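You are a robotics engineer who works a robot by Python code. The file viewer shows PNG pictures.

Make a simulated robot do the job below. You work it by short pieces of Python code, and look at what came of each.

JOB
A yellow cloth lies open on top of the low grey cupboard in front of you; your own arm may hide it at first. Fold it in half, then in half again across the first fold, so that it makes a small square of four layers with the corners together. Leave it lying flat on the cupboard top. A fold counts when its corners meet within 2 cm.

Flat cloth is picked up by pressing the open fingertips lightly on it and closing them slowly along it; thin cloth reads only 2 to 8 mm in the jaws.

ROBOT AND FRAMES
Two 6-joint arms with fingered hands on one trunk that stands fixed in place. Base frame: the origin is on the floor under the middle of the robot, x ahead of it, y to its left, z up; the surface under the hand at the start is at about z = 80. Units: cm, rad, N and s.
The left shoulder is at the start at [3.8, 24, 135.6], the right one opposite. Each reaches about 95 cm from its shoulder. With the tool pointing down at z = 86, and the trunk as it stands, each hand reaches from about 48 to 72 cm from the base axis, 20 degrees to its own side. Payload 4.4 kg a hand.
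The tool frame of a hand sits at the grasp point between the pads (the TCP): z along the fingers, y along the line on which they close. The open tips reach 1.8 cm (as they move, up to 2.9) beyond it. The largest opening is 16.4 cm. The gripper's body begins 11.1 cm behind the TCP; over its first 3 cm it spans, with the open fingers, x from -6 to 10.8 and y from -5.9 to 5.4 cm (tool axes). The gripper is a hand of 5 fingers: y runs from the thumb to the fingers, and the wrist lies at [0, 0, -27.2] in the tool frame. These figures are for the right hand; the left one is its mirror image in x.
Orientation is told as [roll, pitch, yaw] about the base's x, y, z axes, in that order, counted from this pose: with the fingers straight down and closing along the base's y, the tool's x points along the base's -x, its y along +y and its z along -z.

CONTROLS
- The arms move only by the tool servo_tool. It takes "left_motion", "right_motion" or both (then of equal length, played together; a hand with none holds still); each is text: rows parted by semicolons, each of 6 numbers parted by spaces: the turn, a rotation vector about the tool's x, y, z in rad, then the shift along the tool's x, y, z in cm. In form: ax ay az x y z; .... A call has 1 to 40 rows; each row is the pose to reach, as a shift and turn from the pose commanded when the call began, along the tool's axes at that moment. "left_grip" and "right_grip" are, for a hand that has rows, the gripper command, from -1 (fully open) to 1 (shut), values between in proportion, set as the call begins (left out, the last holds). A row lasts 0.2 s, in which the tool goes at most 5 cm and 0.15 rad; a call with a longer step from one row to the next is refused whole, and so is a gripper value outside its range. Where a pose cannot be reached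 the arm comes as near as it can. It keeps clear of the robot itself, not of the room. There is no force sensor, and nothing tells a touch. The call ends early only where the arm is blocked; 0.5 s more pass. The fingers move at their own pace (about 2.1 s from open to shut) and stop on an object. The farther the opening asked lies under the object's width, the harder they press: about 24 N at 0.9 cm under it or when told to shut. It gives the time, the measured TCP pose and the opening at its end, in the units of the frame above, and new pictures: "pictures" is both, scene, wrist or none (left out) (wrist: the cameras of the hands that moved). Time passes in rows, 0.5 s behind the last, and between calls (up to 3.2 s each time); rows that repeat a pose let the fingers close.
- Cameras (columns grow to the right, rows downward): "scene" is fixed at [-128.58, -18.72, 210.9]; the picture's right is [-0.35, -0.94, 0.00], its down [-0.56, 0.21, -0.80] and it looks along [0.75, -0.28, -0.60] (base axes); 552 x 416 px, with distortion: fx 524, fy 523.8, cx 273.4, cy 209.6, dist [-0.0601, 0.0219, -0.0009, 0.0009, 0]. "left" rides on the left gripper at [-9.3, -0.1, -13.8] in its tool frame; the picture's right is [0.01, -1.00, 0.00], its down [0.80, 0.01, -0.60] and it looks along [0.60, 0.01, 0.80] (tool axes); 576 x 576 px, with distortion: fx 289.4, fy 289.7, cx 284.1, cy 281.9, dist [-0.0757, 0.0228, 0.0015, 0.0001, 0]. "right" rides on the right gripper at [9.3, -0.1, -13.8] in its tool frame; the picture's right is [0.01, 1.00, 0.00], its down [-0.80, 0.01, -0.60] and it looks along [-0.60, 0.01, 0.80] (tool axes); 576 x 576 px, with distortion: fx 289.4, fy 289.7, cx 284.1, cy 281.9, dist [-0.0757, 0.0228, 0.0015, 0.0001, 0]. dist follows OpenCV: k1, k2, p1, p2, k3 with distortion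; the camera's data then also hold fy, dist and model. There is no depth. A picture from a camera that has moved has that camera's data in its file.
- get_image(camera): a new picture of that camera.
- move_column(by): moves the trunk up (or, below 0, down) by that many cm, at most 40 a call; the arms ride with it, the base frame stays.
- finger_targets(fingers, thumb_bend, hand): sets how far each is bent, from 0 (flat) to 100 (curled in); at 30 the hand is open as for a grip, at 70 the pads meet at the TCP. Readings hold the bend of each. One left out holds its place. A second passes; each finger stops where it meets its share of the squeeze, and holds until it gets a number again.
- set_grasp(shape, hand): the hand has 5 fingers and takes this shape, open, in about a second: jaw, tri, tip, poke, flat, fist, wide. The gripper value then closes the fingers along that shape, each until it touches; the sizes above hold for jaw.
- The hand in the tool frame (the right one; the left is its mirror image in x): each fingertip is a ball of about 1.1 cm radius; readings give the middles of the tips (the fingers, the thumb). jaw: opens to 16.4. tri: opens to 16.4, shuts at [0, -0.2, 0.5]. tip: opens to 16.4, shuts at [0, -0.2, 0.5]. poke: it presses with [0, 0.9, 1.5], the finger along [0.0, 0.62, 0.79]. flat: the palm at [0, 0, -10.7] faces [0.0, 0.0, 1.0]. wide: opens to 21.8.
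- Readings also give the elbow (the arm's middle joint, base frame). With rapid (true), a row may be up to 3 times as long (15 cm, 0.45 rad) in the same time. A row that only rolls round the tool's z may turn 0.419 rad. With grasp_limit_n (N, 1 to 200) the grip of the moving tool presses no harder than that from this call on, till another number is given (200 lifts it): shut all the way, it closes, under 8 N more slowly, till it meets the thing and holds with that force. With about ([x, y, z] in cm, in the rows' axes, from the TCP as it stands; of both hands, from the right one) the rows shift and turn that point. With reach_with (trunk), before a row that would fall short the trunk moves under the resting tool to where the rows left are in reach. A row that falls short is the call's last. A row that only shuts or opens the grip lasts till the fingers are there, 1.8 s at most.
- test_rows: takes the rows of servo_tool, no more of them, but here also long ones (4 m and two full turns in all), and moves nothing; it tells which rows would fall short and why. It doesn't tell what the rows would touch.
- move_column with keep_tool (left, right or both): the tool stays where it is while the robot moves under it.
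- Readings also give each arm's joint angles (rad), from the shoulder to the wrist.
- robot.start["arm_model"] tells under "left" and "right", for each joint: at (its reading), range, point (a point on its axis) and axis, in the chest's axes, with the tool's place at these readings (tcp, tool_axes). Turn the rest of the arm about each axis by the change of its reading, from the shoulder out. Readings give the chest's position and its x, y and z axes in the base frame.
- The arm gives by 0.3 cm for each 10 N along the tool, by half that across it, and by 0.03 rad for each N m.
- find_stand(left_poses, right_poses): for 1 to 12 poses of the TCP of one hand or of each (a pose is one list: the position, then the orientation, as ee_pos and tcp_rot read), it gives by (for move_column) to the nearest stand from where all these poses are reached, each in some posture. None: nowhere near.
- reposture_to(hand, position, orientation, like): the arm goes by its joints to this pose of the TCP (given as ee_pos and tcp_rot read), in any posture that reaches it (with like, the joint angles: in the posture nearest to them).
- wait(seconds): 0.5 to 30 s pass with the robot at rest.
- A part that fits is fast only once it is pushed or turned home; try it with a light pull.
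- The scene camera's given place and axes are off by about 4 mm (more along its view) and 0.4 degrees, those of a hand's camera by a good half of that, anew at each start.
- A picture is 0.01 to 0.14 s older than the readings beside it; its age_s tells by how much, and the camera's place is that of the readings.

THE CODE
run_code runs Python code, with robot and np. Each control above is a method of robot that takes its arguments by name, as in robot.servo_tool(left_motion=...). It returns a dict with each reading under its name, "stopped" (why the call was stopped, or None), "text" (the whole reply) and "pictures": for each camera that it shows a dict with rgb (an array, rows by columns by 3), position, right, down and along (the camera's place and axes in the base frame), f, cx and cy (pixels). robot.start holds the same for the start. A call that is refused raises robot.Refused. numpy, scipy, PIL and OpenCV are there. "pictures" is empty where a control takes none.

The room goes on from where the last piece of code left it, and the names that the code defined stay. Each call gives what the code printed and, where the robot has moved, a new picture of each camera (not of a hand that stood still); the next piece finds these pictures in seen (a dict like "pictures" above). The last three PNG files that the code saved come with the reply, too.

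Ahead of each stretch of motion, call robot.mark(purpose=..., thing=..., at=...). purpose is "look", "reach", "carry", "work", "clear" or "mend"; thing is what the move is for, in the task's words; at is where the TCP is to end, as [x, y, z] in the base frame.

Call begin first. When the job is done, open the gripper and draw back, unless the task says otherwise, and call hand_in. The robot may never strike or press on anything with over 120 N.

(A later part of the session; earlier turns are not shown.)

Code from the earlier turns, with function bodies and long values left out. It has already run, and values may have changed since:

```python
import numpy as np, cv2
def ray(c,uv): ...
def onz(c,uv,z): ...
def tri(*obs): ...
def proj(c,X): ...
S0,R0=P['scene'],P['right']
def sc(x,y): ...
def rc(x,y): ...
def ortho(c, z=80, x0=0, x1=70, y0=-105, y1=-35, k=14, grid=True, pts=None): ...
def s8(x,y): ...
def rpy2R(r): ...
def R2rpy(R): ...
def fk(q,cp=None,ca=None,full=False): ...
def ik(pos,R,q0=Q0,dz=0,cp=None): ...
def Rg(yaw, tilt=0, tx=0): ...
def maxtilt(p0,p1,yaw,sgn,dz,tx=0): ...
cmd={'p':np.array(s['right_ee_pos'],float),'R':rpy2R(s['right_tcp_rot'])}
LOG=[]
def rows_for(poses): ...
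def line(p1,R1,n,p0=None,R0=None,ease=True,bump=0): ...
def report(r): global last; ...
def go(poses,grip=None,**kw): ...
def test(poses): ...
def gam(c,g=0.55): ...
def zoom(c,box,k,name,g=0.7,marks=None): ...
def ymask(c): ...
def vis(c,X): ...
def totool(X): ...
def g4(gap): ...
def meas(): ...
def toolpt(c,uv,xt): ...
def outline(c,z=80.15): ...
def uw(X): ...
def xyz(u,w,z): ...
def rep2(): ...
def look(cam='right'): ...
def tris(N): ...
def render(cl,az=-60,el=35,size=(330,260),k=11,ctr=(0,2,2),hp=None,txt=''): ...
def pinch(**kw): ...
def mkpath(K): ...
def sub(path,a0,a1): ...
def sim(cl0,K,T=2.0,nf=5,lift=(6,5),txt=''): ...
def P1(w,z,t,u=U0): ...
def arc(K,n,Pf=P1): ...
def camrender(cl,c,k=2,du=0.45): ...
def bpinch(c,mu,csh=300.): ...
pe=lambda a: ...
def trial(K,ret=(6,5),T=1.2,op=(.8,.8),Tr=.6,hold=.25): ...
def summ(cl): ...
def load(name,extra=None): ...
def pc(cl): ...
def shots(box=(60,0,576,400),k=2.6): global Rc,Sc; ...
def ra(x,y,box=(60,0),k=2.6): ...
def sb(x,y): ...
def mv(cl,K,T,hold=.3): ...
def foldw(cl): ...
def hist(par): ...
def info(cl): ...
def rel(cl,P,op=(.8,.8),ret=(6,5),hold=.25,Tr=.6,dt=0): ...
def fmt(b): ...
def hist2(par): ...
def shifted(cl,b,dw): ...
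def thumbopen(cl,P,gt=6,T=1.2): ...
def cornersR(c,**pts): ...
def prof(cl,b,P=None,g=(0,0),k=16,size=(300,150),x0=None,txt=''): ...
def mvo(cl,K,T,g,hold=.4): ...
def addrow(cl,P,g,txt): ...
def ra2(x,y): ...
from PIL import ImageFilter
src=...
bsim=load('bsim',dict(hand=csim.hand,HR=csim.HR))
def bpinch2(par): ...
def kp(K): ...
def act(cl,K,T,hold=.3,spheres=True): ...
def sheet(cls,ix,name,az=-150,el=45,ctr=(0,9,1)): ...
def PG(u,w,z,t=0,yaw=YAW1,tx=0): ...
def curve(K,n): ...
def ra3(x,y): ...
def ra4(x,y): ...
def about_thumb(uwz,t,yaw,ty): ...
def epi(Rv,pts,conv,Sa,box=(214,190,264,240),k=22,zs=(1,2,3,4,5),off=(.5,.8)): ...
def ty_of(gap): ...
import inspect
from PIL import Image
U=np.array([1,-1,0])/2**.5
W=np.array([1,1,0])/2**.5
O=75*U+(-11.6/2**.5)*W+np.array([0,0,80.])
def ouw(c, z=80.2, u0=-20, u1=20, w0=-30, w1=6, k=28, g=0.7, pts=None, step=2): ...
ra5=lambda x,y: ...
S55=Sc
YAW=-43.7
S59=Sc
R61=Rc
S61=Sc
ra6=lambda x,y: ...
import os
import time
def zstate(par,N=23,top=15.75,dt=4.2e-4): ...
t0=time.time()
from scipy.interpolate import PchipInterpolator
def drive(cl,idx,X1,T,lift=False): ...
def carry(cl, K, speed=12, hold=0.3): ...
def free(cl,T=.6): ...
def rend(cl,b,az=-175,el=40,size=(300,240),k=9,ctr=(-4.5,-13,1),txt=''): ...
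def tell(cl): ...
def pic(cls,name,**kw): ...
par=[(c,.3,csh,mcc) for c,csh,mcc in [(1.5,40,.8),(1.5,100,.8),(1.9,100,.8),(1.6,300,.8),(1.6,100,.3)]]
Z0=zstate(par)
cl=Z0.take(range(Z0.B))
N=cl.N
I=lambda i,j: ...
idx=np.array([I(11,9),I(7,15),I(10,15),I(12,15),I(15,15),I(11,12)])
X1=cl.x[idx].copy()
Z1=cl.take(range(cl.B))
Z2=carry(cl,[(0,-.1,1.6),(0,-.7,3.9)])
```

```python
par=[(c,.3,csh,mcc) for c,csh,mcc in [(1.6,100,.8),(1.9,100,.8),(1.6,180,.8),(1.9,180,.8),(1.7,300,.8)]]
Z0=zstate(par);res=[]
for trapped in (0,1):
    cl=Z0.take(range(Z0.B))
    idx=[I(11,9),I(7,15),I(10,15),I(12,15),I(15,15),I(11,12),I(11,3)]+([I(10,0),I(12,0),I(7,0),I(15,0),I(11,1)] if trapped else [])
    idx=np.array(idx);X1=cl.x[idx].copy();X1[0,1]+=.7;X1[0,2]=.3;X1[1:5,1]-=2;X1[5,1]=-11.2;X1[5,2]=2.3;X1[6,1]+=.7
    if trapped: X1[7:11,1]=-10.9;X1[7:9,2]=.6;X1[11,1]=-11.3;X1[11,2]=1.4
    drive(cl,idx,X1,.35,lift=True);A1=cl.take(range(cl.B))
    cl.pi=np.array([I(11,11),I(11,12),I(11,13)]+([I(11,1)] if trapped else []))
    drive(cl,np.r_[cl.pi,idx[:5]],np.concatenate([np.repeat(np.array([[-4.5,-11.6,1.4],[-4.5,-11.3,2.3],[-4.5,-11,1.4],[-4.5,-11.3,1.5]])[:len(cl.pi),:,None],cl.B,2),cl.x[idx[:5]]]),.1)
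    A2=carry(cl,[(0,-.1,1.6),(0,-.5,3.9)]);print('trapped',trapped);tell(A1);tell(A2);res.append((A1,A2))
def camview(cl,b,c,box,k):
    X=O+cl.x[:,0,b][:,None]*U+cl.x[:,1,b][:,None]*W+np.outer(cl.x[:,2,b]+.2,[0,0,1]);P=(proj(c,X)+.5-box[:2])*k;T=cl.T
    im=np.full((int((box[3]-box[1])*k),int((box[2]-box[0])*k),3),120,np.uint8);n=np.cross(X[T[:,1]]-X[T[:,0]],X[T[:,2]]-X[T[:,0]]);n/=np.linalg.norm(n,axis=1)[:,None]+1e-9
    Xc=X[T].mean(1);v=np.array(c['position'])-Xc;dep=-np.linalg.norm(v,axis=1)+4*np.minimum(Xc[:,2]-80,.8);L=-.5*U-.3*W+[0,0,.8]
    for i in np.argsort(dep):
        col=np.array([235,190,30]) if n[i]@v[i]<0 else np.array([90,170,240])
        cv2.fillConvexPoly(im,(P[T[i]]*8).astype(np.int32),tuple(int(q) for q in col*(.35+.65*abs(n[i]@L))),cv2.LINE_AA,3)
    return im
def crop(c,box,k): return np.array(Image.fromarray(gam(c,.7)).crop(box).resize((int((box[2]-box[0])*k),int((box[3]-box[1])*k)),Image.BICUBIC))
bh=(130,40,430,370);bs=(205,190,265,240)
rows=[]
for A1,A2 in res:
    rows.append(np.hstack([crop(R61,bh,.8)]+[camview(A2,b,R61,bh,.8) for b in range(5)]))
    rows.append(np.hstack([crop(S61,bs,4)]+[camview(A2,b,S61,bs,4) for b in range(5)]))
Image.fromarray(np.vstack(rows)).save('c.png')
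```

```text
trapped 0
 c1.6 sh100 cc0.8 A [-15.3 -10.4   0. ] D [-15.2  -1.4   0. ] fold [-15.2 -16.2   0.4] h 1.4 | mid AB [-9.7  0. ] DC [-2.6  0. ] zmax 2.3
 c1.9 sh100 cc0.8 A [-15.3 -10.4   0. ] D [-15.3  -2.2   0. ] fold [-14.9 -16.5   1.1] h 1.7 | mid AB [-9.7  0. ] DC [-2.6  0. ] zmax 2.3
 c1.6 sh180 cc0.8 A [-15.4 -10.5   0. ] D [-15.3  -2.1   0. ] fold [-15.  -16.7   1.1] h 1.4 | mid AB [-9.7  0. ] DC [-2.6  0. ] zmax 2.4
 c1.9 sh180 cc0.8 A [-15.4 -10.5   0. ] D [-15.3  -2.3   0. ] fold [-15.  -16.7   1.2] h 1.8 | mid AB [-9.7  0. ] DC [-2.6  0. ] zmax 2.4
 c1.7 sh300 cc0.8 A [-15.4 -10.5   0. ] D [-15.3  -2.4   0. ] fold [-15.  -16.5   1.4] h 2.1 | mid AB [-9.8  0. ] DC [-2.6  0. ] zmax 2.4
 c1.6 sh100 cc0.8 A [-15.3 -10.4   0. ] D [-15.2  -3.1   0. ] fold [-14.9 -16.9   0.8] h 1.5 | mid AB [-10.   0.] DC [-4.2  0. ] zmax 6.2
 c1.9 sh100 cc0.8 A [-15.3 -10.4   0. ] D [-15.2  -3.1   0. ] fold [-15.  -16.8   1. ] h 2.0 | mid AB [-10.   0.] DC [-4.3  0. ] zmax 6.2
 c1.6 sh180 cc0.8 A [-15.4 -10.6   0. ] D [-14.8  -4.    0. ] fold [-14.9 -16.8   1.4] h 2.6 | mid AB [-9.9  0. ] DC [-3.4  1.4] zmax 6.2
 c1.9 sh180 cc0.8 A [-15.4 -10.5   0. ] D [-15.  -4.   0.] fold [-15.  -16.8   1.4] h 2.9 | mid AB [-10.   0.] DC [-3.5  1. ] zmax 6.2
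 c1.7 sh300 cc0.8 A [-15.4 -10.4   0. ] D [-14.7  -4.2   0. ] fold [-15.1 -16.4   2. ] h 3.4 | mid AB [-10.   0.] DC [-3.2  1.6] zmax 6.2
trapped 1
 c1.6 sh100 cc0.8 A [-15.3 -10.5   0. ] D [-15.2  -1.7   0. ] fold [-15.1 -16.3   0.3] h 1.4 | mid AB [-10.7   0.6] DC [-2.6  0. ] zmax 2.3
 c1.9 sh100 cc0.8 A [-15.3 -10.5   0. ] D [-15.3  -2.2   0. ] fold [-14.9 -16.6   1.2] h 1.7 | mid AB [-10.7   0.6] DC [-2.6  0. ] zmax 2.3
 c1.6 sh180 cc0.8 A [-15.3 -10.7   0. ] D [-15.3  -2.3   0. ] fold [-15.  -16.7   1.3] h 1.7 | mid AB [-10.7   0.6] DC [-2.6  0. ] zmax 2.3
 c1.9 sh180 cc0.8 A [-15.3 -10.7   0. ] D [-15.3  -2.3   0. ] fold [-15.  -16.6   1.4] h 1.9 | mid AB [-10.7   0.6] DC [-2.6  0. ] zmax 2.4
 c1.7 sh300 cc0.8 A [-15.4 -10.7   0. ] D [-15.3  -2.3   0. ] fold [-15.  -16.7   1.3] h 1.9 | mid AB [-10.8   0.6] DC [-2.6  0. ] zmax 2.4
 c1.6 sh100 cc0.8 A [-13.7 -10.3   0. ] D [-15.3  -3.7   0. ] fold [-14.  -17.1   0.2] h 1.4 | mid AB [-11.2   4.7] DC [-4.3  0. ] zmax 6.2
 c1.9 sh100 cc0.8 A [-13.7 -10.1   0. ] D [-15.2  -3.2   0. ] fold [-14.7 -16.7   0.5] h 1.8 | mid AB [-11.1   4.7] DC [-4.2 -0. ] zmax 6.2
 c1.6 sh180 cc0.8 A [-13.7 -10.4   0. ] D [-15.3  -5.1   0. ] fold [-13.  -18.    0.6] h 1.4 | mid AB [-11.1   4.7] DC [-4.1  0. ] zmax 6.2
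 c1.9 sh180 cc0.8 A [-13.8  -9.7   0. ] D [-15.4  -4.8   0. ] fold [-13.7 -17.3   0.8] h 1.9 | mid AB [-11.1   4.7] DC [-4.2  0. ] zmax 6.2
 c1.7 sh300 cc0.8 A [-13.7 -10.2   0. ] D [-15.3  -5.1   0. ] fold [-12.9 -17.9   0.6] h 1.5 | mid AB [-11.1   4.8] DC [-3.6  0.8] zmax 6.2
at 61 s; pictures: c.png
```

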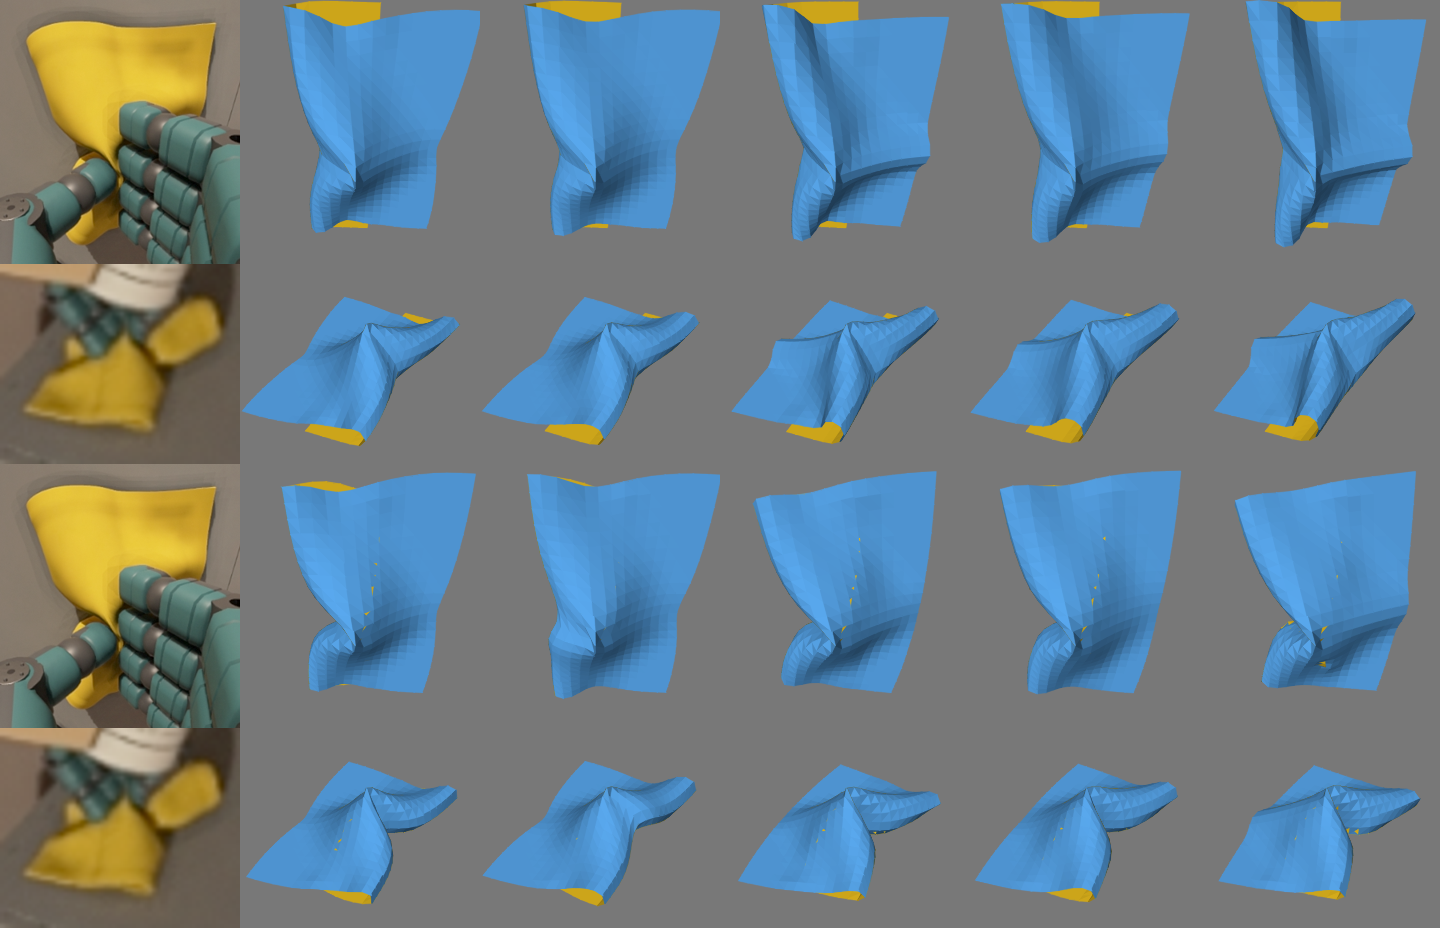

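```python
s2=src.replace("        a=(s.Dt@e.reshape(len(e),-1))","""        if s.kf is not None:
            if s.it%6==0 or s.nr is None:
                X4=s.x.reshape(s.N,s.N,3,B);nr=np.cross(np.gradient(X4,axis=0),np.gradient(X4,axis=1),axis=2);nr/=np.sqrt((nr*nr).sum(2))[:,:,None]+F(1e-6)
                s.nr=np.concatenate([nr[1:-1].reshape(-1,3,B),nr[:,1:-1].reshape(-1,3,B)]).astype(F)
            kap=(w*s.nr).sum(1);lim=s.kf*F(s.h**2)
            if s.kp is None: s.kp=kap.copy()
            s.kp=np.clip(s.kp,kap-lim,kap+lim);w+=s.nr*(kap-s.kp)[:,None]
        a=(s.Dt@e.reshape(len(e),-1))""").replace("s.ai=None;s.cand=None","s.ai=None;s.kf=None;s.kp=None;s.nr=None;s.edge=None;s.cand=None").replace("        o.B=len(ix)","        if s.kf is not None: o.kf=s.kf[ix].copy();o.kp=None if s.kp is None else s.kp[...,ix].copy();o.nr=None\n        o.B=len(ix)")
s2=s2.replace("        dv=np.maximum(0,-(s.x[:,2]/F(dt)+v[:,2]));v[:,2]+=dv;nt=np.sqrt(v[:,0]**2+v[:,1]**2)+F(1e-6);v[:,:2]*=np.maximum(0,1-s.mu*dv/nt)[:,None]",
"""        if s.edge is None:
            dv=np.maximum(0,-(s.x[:,2]/F(dt)+v[:,2]));v[:,2]+=dv;nt=np.sqrt(v[:,0]**2+v[:,1]**2)+F(1e-6);v[:,:2]*=np.maximum(0,1-s.mu*dv/nt)[:,None]
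        else:
            rr=F(.8);Y=s.x[:,1]+F(dt)*v[:,1]-(s.edge-rr);Z=s.x[:,2]+F(dt)*v[:,2]+rr;Y=np.maximum(Y,0);Z=np.maximum(Z,0);dd=np.sqrt(Y*Y+Z*Z)+F(1e-6);nn=np.stack([0*Y,Y/dd,Z/dd],1)
            dv=np.minimum(np.maximum(0,(rr-dd)/F(dt)),60);v+=nn*dv[:,None];vt=v-nn*(v*nn).sum(1)[:,None];nt=np.sqrt((vt*vt).sum(1))+F(1e-6);v-=vt*np.minimum(1,s.mu*dv/nt)[:,None]""")
import types;hs=types.ModuleType('hs');exec(s2,hs.__dict__)
def zstate(par,N=23,top=15.75,dt=4.2e-4):
    par=np.array(par,float);cl=hs.BC(par[:,0],par[:,1],par[:,2],N=N,dt=dt);cl.mcc=par[:,3].astype(np.float32);cl.nl=np.ones(len(par),np.float32);cl.kf=par[:,4].astype(np.float32)
    L=21.7;s=cl.x0[:,1]+L/2;sf=L-top;r=.75
    y=np.zeros_like(s);z=np.zeros_like(s);a=(s-sf)/r
    lo=a<-np.pi/2;hi=a>np.pi/2;m=~(lo|hi)
    y[lo]=r+(sf-s[lo]-r*np.pi/2);y[m]=r-r*np.cos(a[m]);z[m]=r+r*np.sin(a[m]);d=s[hi]-sf-r*np.pi/2;y[hi]=r+d;z[hi]=np.maximum(.3,2*r-.2*d)
    cl.x=np.repeat(np.c_[cl.x0[:,0]-4.5,y-15.85,z][:,:,None],cl.B,2).astype(np.float32)
    for k in range(int(.3/cl.dt)): cl.step()
    return cl
def pinch_at(Z0,j,i=11,fing=(-4,-1,1,4)):
    cl=Z0.take(range(Z0.B));idx=np.array([I(i,j-3),I(i,j)]+[I(i+d,j+3) for d in fing if 0<=i+d<N]);X1=cl.x[idx].copy();wc=X1[0,1].mean()+.6+1.6;uc=X1[0,0].mean()
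    X1[0,1]+=.6;X1[0,2]=.3;X1[2:,1]=wc+1.4;X1[1,1]=wc;X1[1,2]=2.2
    drive(cl,idx,X1,.3,lift=True);cl.pi=np.array([I(i,j-1),I(i,j),I(i,j+1)]);o=np.r_[idx[0],idx[2:]]
    drive(cl,np.r_[cl.pi,o],np.concatenate([np.repeat(np.array([[uc,wc-.2,1.3],[uc,wc,2.25],[uc,wc+.2,1.3]])[:,:,None],cl.B,2),cl.x[o]]),.08);print('pinch w',wc);return cl
par=[(1.8,.3,200,.8,0),(1.8,.3,200,.8,.15),(1.8,.3,300,1.2,.15),(2.0,.3,200,.5,.15),(1.7,.5,200,.8,.25)]
t0=time.time();Z0=zstate(par);P14=pinch_at(Z0,14);tell(P14);outs=[P14]
for H in (1.5,3,5):
    A=carry(P14,[(0,-1,H*.7),(0,-3,H),(0,-6.5,H),(0,-8,0.2)]);print('H',H);tell(A);B_=free(A);tell(B_);outs+=[B_]
pic(outs,'c.png',ctr=(-4.5,-15,1));print(time.time()-t0)
```

```text
pinch w -9.215064
 c1.8 sh200 cc0.8 A [-15.4 -10.4   0. ] D [-15.1  -1.8   0. ] fold [-15.3 -16.2   0.5] h 1.7 | mid AB [-10.3   0. ] DC [-2.9  0. ] zmax 2.2
 c1.8 sh200 cc0.8 A [-15.4 -10.5   0. ] D [-15.   -1.6   0. ] fold [-15.3 -16.2   0.5] h 1.6 | mid AB [-10.3   0. ] DC [-2.9  0. ] zmax 2.2
 c1.8 sh300 cc1.2 A [-15.4 -10.6   0. ] D [-15.2  -2.2   0. ] fold [-15.2 -16.2   0.7] h 1.7 | mid AB [-10.3   0. ] DC [-2.9  0. ] zmax 2.3
 c2.0 sh200 cc0.5 A [-15.4 -10.4   0. ] D [-15.1  -1.7   0. ] fold [-15.3 -16.2   0.5] h 1.8 | mid AB [-10.3   0. ] DC [-2.9  0. ] zmax 2.2
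 c1.7 sh200 cc0.8 A [-15.3 -10.3   0. ] D [-15.   -1.4   0. ] fold [-15.3 -16.1   0.5] h 1.6 | mid AB [-10.3   0. ] DC [-2.9  0. ] zmax 2.2
H 1.5
 c1.8 sh200 cc0.8 A [-15.4 -10.4   0. ] D [-14.2  -8.3   0. ] fold [-15.4 -19.7   0.9] h 1.4 | mid AB [-10.3   0. ] DC [-10.1   2.5] zmax 2.5
 c1.8 sh200 cc0.8 A [-15.4 -10.5   0. ] D [-15.3  -9.3   0. ] fold [-15.3 -20.2   0.5] h 1.6 | mid AB [-10.3   0. ] DC [-10.1   0.2] zmax 2.5
 c1.8 sh300 cc1.2 A [-15.4 -10.6   0. ] D [-13.7  -7.9   0. ] fold [-15.4 -19.5   1. ] h 1.4 | mid AB [-10.6   0. ] DC [-10.2   3.1] zmax 3.1
 c2.0 sh200 cc0.5 A [-15.4 -10.4   0. ] D [-15.3  -9.5   0.2] fold [-15.3 -20.1   0.6] h 1.9 | mid AB [-10.3   0. ] DC [-10.1   0.3] zmax 2.5
 c1.7 sh200 cc0.8 A [-15.3 -10.4   0. ] D [-13.8  -7.7   0. ] fold [-15.4 -19.3   1. ] h 1.3 | mid AB [-10.3   0. ] DC [-10.2   2.8] zmax 2.9
 c1.8 sh200 cc0.8 A [-15.4 -10.4   0. ] D [-15.3  -8.8   0. ] fold [-15.4 -19.9   0.7] h 1.6 | mid AB [-10.3   0. ] DC [-8.9  0. ] zmax 1.6
 c1.8 sh200 cc0.8 A [-15.4 -10.5   0. ] D [-15.3  -9.4   0. ] fold [-15.3 -20.2   0.4] h 1.5 | mid AB [-10.3   0. ] DC [-9.4  0.2] zmax 1.6
 c1.8 sh300 cc1.2 A [-15.4 -10.6   0. ] D [-15.   -8.5   0. ] fold [-15.4 -19.9   0.9] h 1.5 | mid AB [-10.6   0. ] DC [-8.9  1. ] zmax 1.6
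 c2.0 sh200 cc0.5 A [-15.4 -10.4   0. ] D [-15.4  -9.5   0.2] fold [-15.3 -20.1   0.5] h 1.8 | mid AB [-10.3   0. ] DC [-9.5  0.2] zmax 1.8
 c1.7 sh200 cc0.8 A [-15.4 -10.4   0. ] D [-15.3  -8.3   0. ] fold [-15.4 -19.7   0.8] h 1.4 | mid AB [-10.3   0. ] DC [-8.5  0. ] zmax 1.5
H 3
 c1.8 sh200 cc0.8 A [-15.4 -10.4   0. ] D [-13.1  -7.5   0. ] fold [-15.4 -19.2   0.3] h 1.4 | mid AB [-10.3   0. ] DC [-10.3   3.6] zmax 3.6
 c1.8 sh200 cc0.8 A [-15.4 -10.5   0. ] D [-13.4  -7.7   0. ] fold [-15.4 -19.3   0.2] h 1.5 | mid AB [-10.3   0. ] DC [-10.    1.9] zmax 3.1
 c1.8 sh300 cc1.2 A [-15.4 -10.5   0. ] D [-12.9  -7.4   0. ] fold [-15.4 -19.3   0.4] h 1.4 | mid AB [-10.4   0. ] DC [-10.3   3.8] zmax 3.8
 c2.0 sh200 cc0.5 A [-15.4 -10.4   0. ] D [-15.3  -9.7   0.2] fold [-15.3 -20.2   0.5] h 1.9 | mid AB [-10.3   0. ] DC [-10.1   0.2] zmax 2.5
 c1.7 sh200 cc0.8 A [-15.3 -10.4   0. ] D [-12.2  -6.9   0. ] fold [-15.4 -18.9   0.7] h 1.4 | mid AB [-10.4   0. ] DC [-10.    1.7] zmax 3.1
 c1.8 sh200 cc0.8 A [-15.4 -10.4   0. ] D [-15.4  -8.3   0. ] fold [-15.4 -19.7   0.9] h 1.5 | mid AB [-10.4   0. ] DC [-8.5  0. ] zmax 1.5
 c1.8 sh200 cc0.8 A [-15.4 -10.5   0. ] D [-14.7  -8.2   0. ] fold [-15.3 -19.7   1. ] h 1.5 | mid AB [-10.3   0. ] DC [-8.8  0.9] zmax 1.7
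 c1.8 sh300 cc1.2 A [-15.4 -10.6   0. ] D [-13.7  -7.7   0. ] fold [-15.4 -19.4   0.3] h 1.4 | mid AB [-10.5   0. ] DC [-8.9  2.8] zmax 2.8
 c2.0 sh200 cc0.5 A [-15.4 -10.4   0. ] D [-15.4  -9.7   0.2] fold [-15.3 -20.2   0.5] h 1.8 | mid AB [-10.3   0. ] DC [-9.7  0.2] zmax 1.9
 c1.7 sh200 cc0.8 A [-15.4 -10.4   0. ] D [-13.   -7.2   0. ] fold [-15.4 -19.1   0.5] h 1.4 | mid AB [-10.3   0. ] DC [-8.9  1.8] zmax 3.3
H 5
 c1.8 sh200 cc0.8 A [-15.4 -10.4   0. ] D [-9.9 -7.3  0. ] fold [-15.4 -18.7   0.9] h 1.4 | mid AB [-10.3   0. ] DC [-10.9   0.5] zmax 2.5
 c1.8 sh200 cc0.8 A [-15.4 -10.5   0. ] D [-10.4  -7.3   0. ] fold [-15.4 -18.8   0.8] h 1.4 | mid AB [-10.3   0. ] DC [-12.3   0.2] zmax 3.0
 c1.8 sh300 cc1.2 A [-15.3 -10.5   0. ] D [-8.6 -6.8  0. ] fold [-15.4 -18.3   0.4] h 1.4 | mid AB [-10.5   0. ] DC [-11.2   0.6] zmax 2.6
 c2.0 sh200 cc0.5 A [-15.4 -10.5   0. ] D [-15.4  -9.9   0.2] fold [-15.3 -20.3   1.4] h 1.9 | mid AB [-10.4   0. ] DC [-10.2   0.3] zmax 2.5
 c1.7 sh200 cc0.8 A [-15.3 -10.4   0. ] D [-9.8 -5.9  0. ] fold [-15.3 -18.    0.6] h 1.4 | mid AB [-10.4   0. ] DC [-11.7   0.2] zmax 2.8
 c1.8 sh200 cc0.8 A [-15.4 -10.3   0. ] D [-10.9  -7.6   0. ] fold [-15.4 -19.    0.5] h 1.3 | mid AB [-10.3   0. ] DC [-9.8  1.8] zmax 4.3
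 c1.8 sh200 cc0.8 A [-15.3 -10.4   0. ] D [-10.7  -7.7   0. ] fold [-15.4 -19.1   0.6] h 1.4 | mid AB [-10.4   0. ] DC [-11.9   0.2] zmax 3.4
 c1.8 sh300 cc1.2 A [-15.3 -10.5   0. ] D [-9.4 -7.2  0. ] fold [-15.3 -18.4   1.1] h 1.5 | mid AB [-10.6   0. ] DC [-10.5   0.5] zmax 3.5
 c2.0 sh200 cc0.5 A [-15.4 -10.5   0. ] D [-15.4  -9.9   0.2] fold [-15.4 -20.3   1.3] h 1.8 | mid AB [-10.5   0. ] DC [-10.    0.3] zmax 1.9
 c1.7 sh200 cc0.8 A [-15.4 -10.4   0. ] D [-10.9  -6.1   0. ] fold [-15.3 -18.2   0.3] h 1.4 | mid AB [-10.4   0. ] DC [-11.    0.2] zmax 3.3
60.040170669555664
at 61 s; pictures: c.png
```

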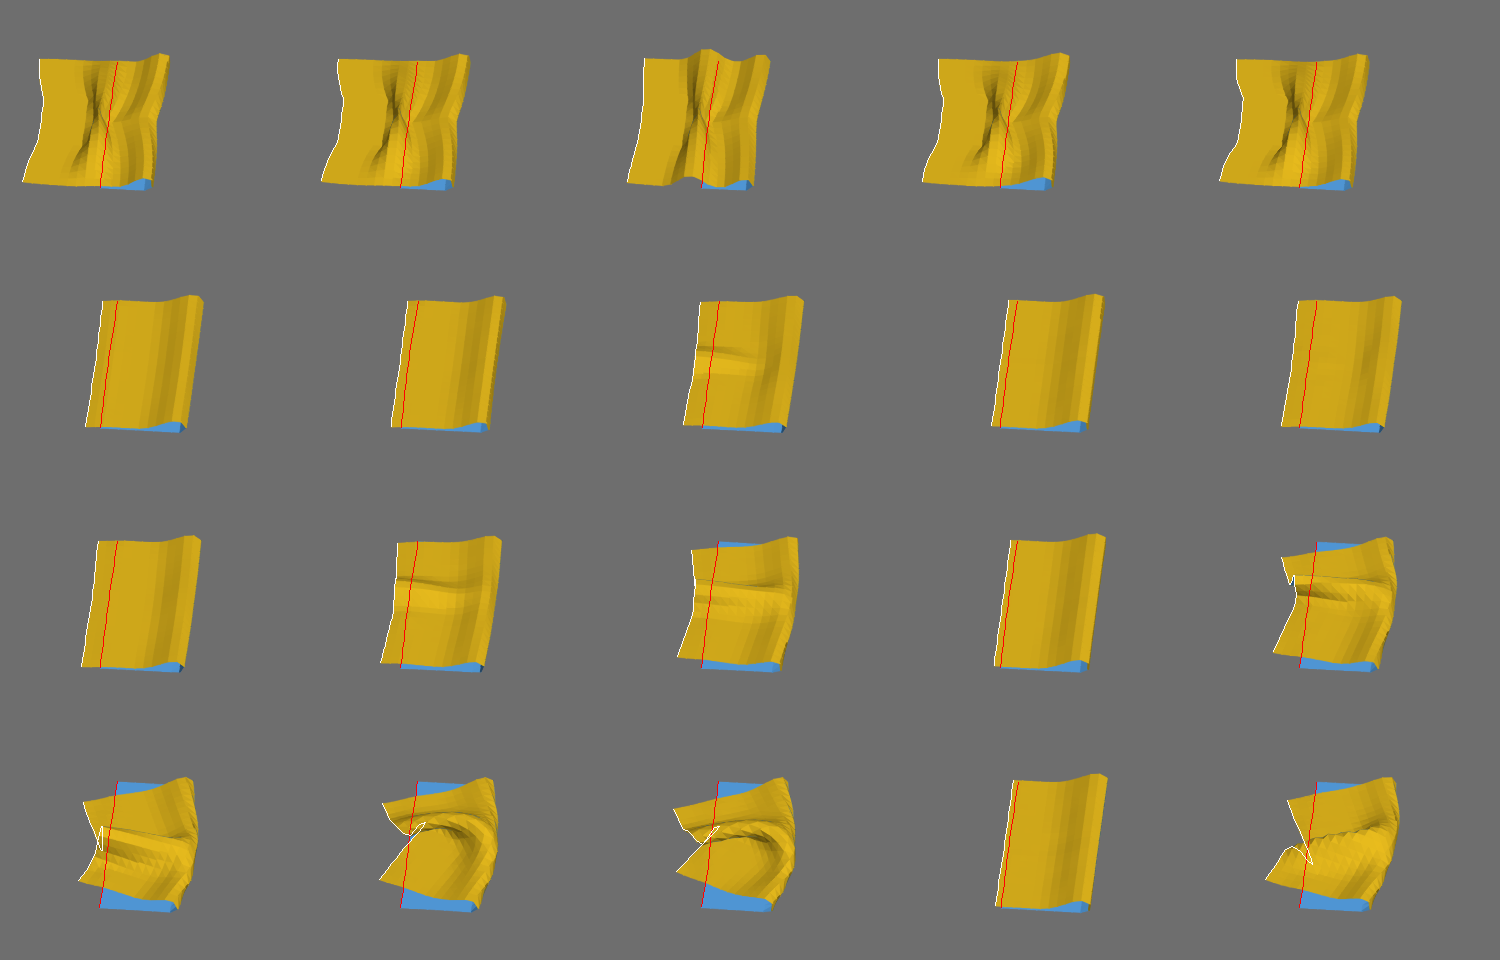

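```python
cams={k:v for k,v in globals().items() if isinstance(v,dict) and 'rgb' in v}
print({k:(v['rgb'].shape[0],np.round(v['position'],0).tolist()) for k,v in cams.items()})
print(sorted(os.listdir('pics'))[:12],len(os.listdir('pics')))
print([ (r['clock'],list(r['pictures'])) for r in LOG][:8], list(robot.start['pictures']))
```

```text
{'S0': (416, [-129.0, -19.0, 211.0]), 'R0': (576, [27.0, -56.0, 112.0]), 'S1': (416, [-129.0, -19.0, 211.0]), 'S2': (416, [-129.0, -19.0, 211.0]), 'S3': (416, [-129.0, -19.0, 211.0]), 'R4': (576, [23.0, -72.0, 96.0]), 'S4': (416, [-129.0, -19.0, 211.0]), 'R5': (576, [26.0, -67.0, 101.0]), 'S5': (416, [-129.0, -19.0, 211.0]), 'Rc': (576, [29.0, -57.0, 100.0]), 'Sc': (416, [-129.0, -19.0, 211.0]), 'R6': (576, [30.0, -60.0, 96.0]), 'S6': (416, [-129.0, -19.0, 211.0]), 'R7': (576, [31.0, -57.0, 96.0]), 'S7': (416, [-129.0, -19.0, 211.0]), 'R8': (576, [34.0, -52.0, 98.0]), 'S8': (416, [-129.0, -19.0, 211.0]), 'R9': (576, [34.0, -52.0, 96.0]), 'S9': (416, [-129.0, -19.0, 211.0]), 'R11': (576, [35.0, -50.0, 98.0]), 'S11': (416, [-129.0, -19.0, 211.0]), 'R13': (576, [33.0, -53.0, 96.0]), 'S13': (416, [-129.0, -19.0, 211.0]), 'Sa': (416, [-129.0, -19.0, 211.0]), 'R14': (576, [29.0, -55.0, 98.0]), 'S14': (416, [-129.0, -19.0, 211.0]), 'R15': (576, [29.0, -57.0, 96.0]), 'R16': (576, [27.0, -59.0, 99.0]), 'S16': (416, [-129.0, -19.0, 211.0]), 'R48': (576, [34.0, -53.0, 96.0]), 'R54': (576, [33.0, -54.0, 96.0]), 'S54': (416, [-129.0, -19.0, 211.0]), 'R55': (576, [32.0, -54.0, 98.0]), 'S55': (416, [-129.0, -19.0, 211.0]), 'R59': (576, [30.0, -56.0, 96.0]), 'S59': (416, [-129.0, -19.0, 211.0]), 'R61': (576, [29.0, -57.0, 100.0]), 'S61': (416, [-129.0, -19.0, 211.0])}
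['000_left.json', '000_left.png', '000_right.json', '000_right.png', '000_scene.json', '000_scene.png', '001_left.json', '001_left.png', '001_right.json', '001_right.png', '001_scene.json', '001_scene.png'] 398
[(3.1, []), (4.4, []), (5.7, []), (6.5, []), (7.2, ['right']), (9.9, []), (12.1, []), (13.4, [])] ['scene', 'right', 'left']
at 61 s; pictures: none, as the robot has not moved
```

```python
Image.fromarray(ouw(R0,80.2,u0=-20,u1=16,w0=-34,w1=2,k=28)).save('a.png')
def sharp(c,box,k,marks=None):
    im=np.array(Image.fromarray(gam(c,.8)).crop(box).resize(((box[2]-box[0])*k,(box[3]-box[1])*k),Image.LANCZOS).filter(ImageFilter.UnsharpMask(k,120,0)))
    for X,t in (marks or []):
        q=proj(c,xyz(*X))[0]+(.5,.8);q=(int((q[0]+.5-box[0])*k),int((q[1]+.5-box[1])*k));cv2.circle(im,q,3,(255,0,255),-1);cv2.putText(im,t,(q[0]-8,q[1]+20),0,.5,(255,0,255),1)
    return im
mk=[((-15.6,w,0),str(w)) for w in range(-16,1,2)]
Image.fromarray(np.vstack([sharp(S55,(200,212,245,240),24,mk),sharp(S59,(200,212,245,240),24,mk)])).save('b.png')
```

```text
at 61 s; pictures: a.png, b.png
```

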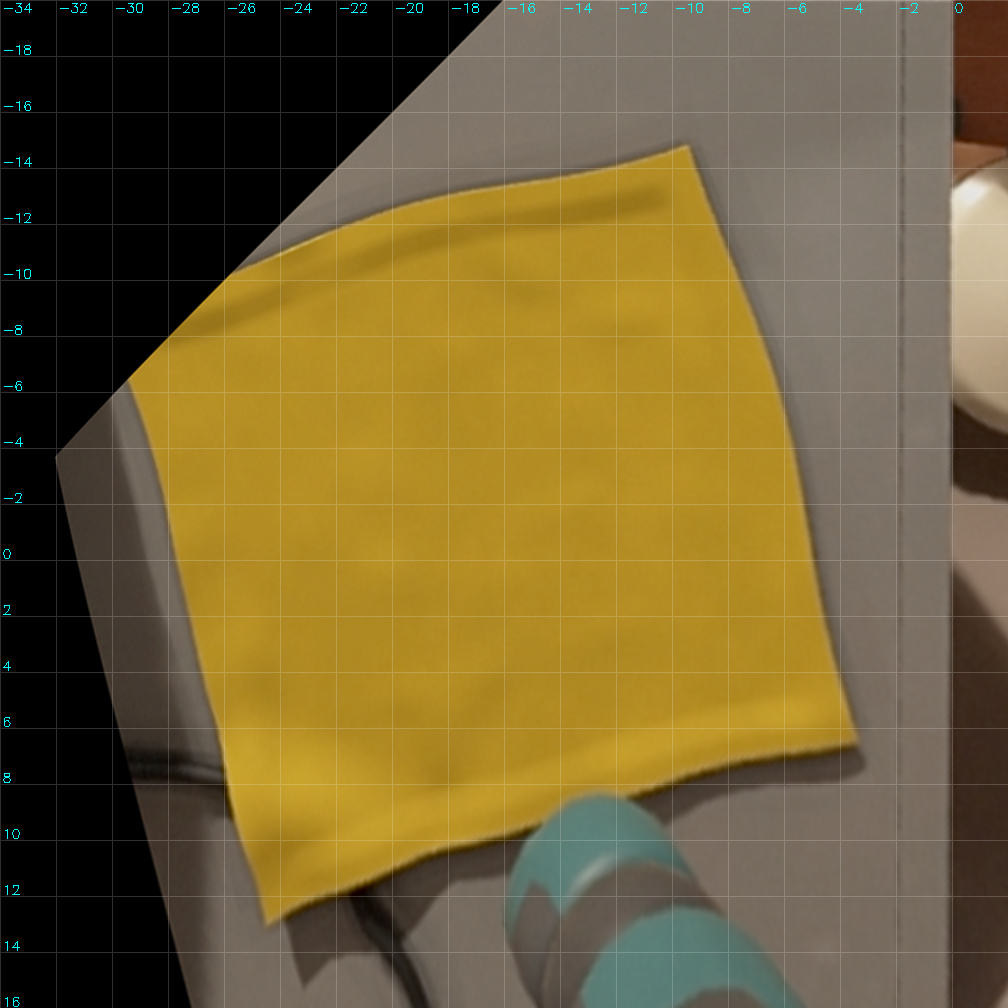

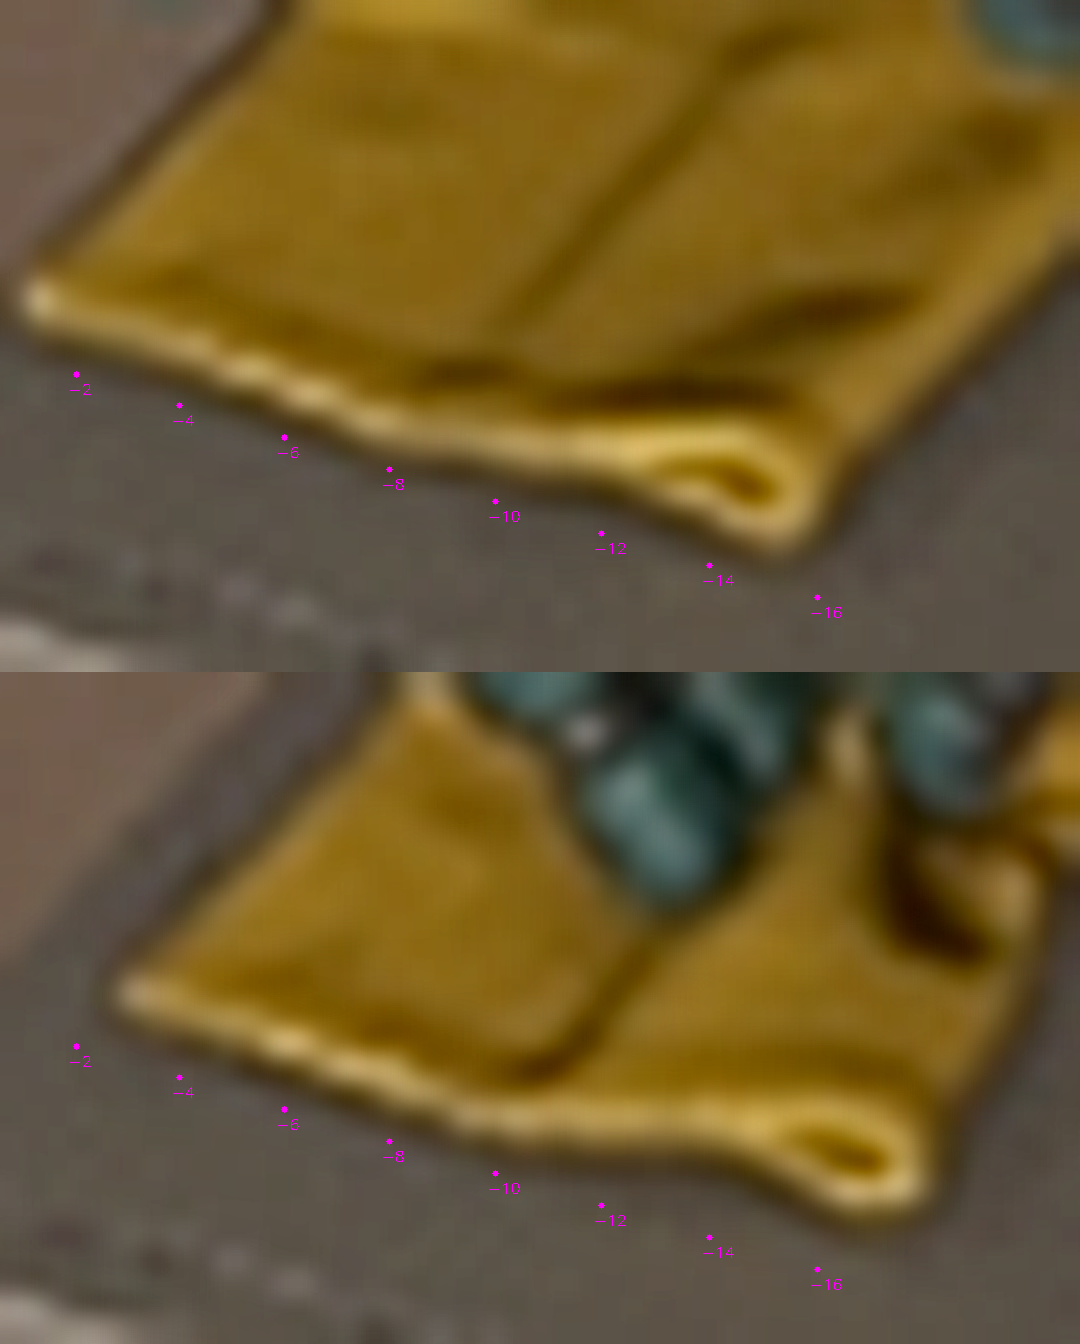

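```python
K=[(-4.5,-11.0,7.0,0,YAW),(-4.5,-10.4,4.2,1,YAW),(-4.5,-10.3,2.2,1.3,YAW)]
ps=curve(K,6)
robot.mark(purpose='mend',thing='yellow cloth',at=ps[-1][0].round(1).tolist())
go(ps);rep2()
shots((60,0,476,400),2.7)
```

```text
t 62.9 stopped None pos [ 36.67 -63.08  82.31] err [-0.1  -0.15  0.11] rot err [ 0.36 -0.29 -0.15] gap 0.21 bend [71.0, 67.0]
 tips [[4.32, 0.71, 0.78], [1.39, 0.69, 0.75], [-1.33, 0.62, 0.63], [-4.28, 0.73, 0.65], [0.09, -1.92, 0.31]] q [0.009, 0.99, 0.0, 1.346, -2.168, 1.459, 2.147]
 tips world [[34.01, -59.61, 81.49], [36.13, -61.64, 81.53], [38.05, -63.56, 81.67], [40.26, -65.52, 81.66], [35.28, -64.42, 82.06]]
 tcp uw [ -4.47 -10.47   2.31] tips uw [[-8.8, -9.89, 1.49], [-5.87, -9.84, 1.53], [-3.15, -9.84, 1.67], [-0.2, -9.65, 1.66], [-4.51, -12.4, 2.06]]
at 63 s; pictures: scene, right, a.png, b.png
```

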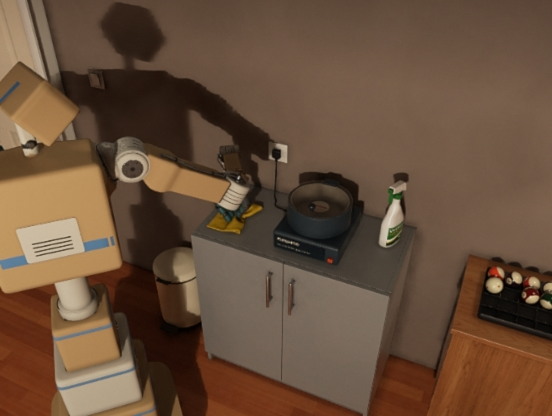

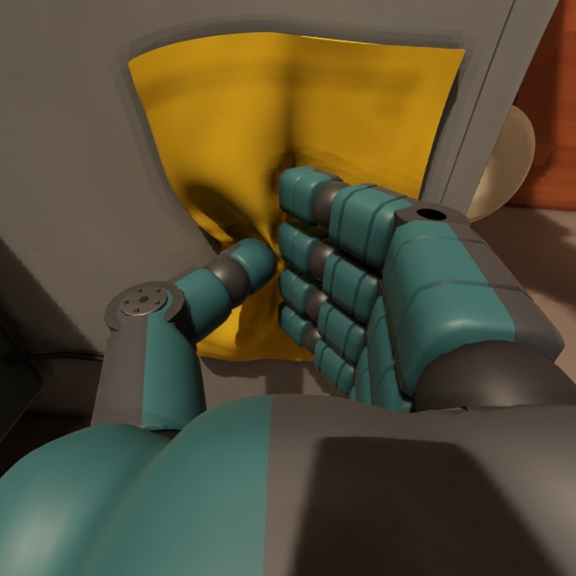

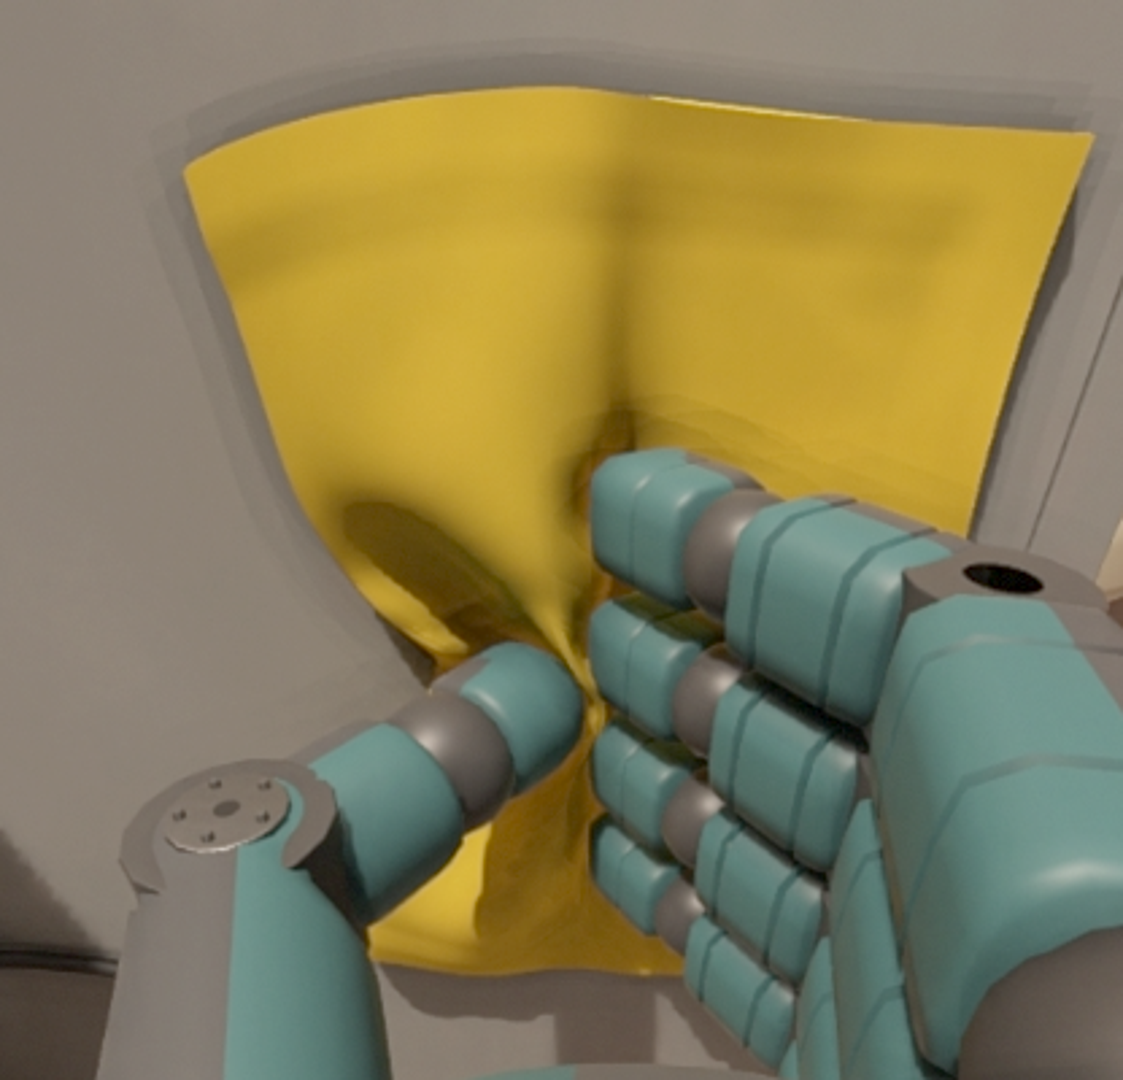

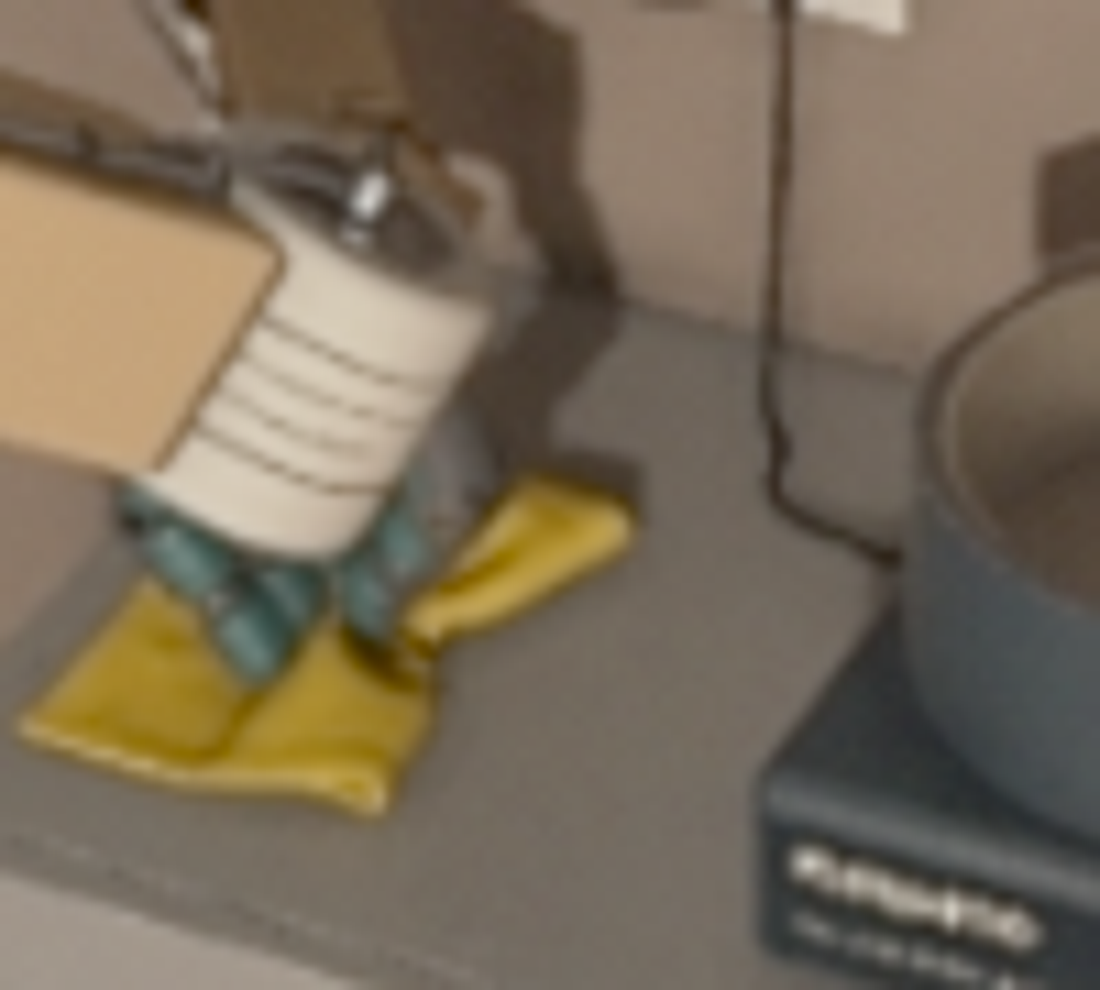

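```python
go([(cmd['p'],cmd['R'])]*2,grip=g4(4.0));rep2()
shots((60,0,476,400),2.7)
```

```text
t 64.5 stopped None pos [ 36.69 -63.12  82.26] err [-0.08 -0.19  0.06] rot err [ 0.19 -0.35 -0.26] gap 4.04 bend [60.0, 61.0]
 tips [[4.29, 3.2, 0.6], [1.34, 3.21, 0.61], [-1.38, 3.21, 0.65], [-4.31, 3.26, 0.58], [0.02, -3.04, 0.21]] q [0.009, 0.99, 0.0, 1.346, -2.166, 1.456, 2.147]
 tips world [[35.77, -57.86, 81.55], [37.92, -59.88, 81.56], [39.89, -61.75, 81.54], [42.05, -63.73, 81.62], [34.58, -65.32, 82.13]]
 tcp uw [ -4.42 -10.49   2.26] tips uw [[-8.8, -7.42, 1.55], [-5.85, -7.33, 1.56], [-3.13, -7.26, 1.54], [-0.2, -7.13, 1.62], [-4.36, -13.53, 2.13]]
at 65 s; pictures: scene, right, a.png, b.png
```

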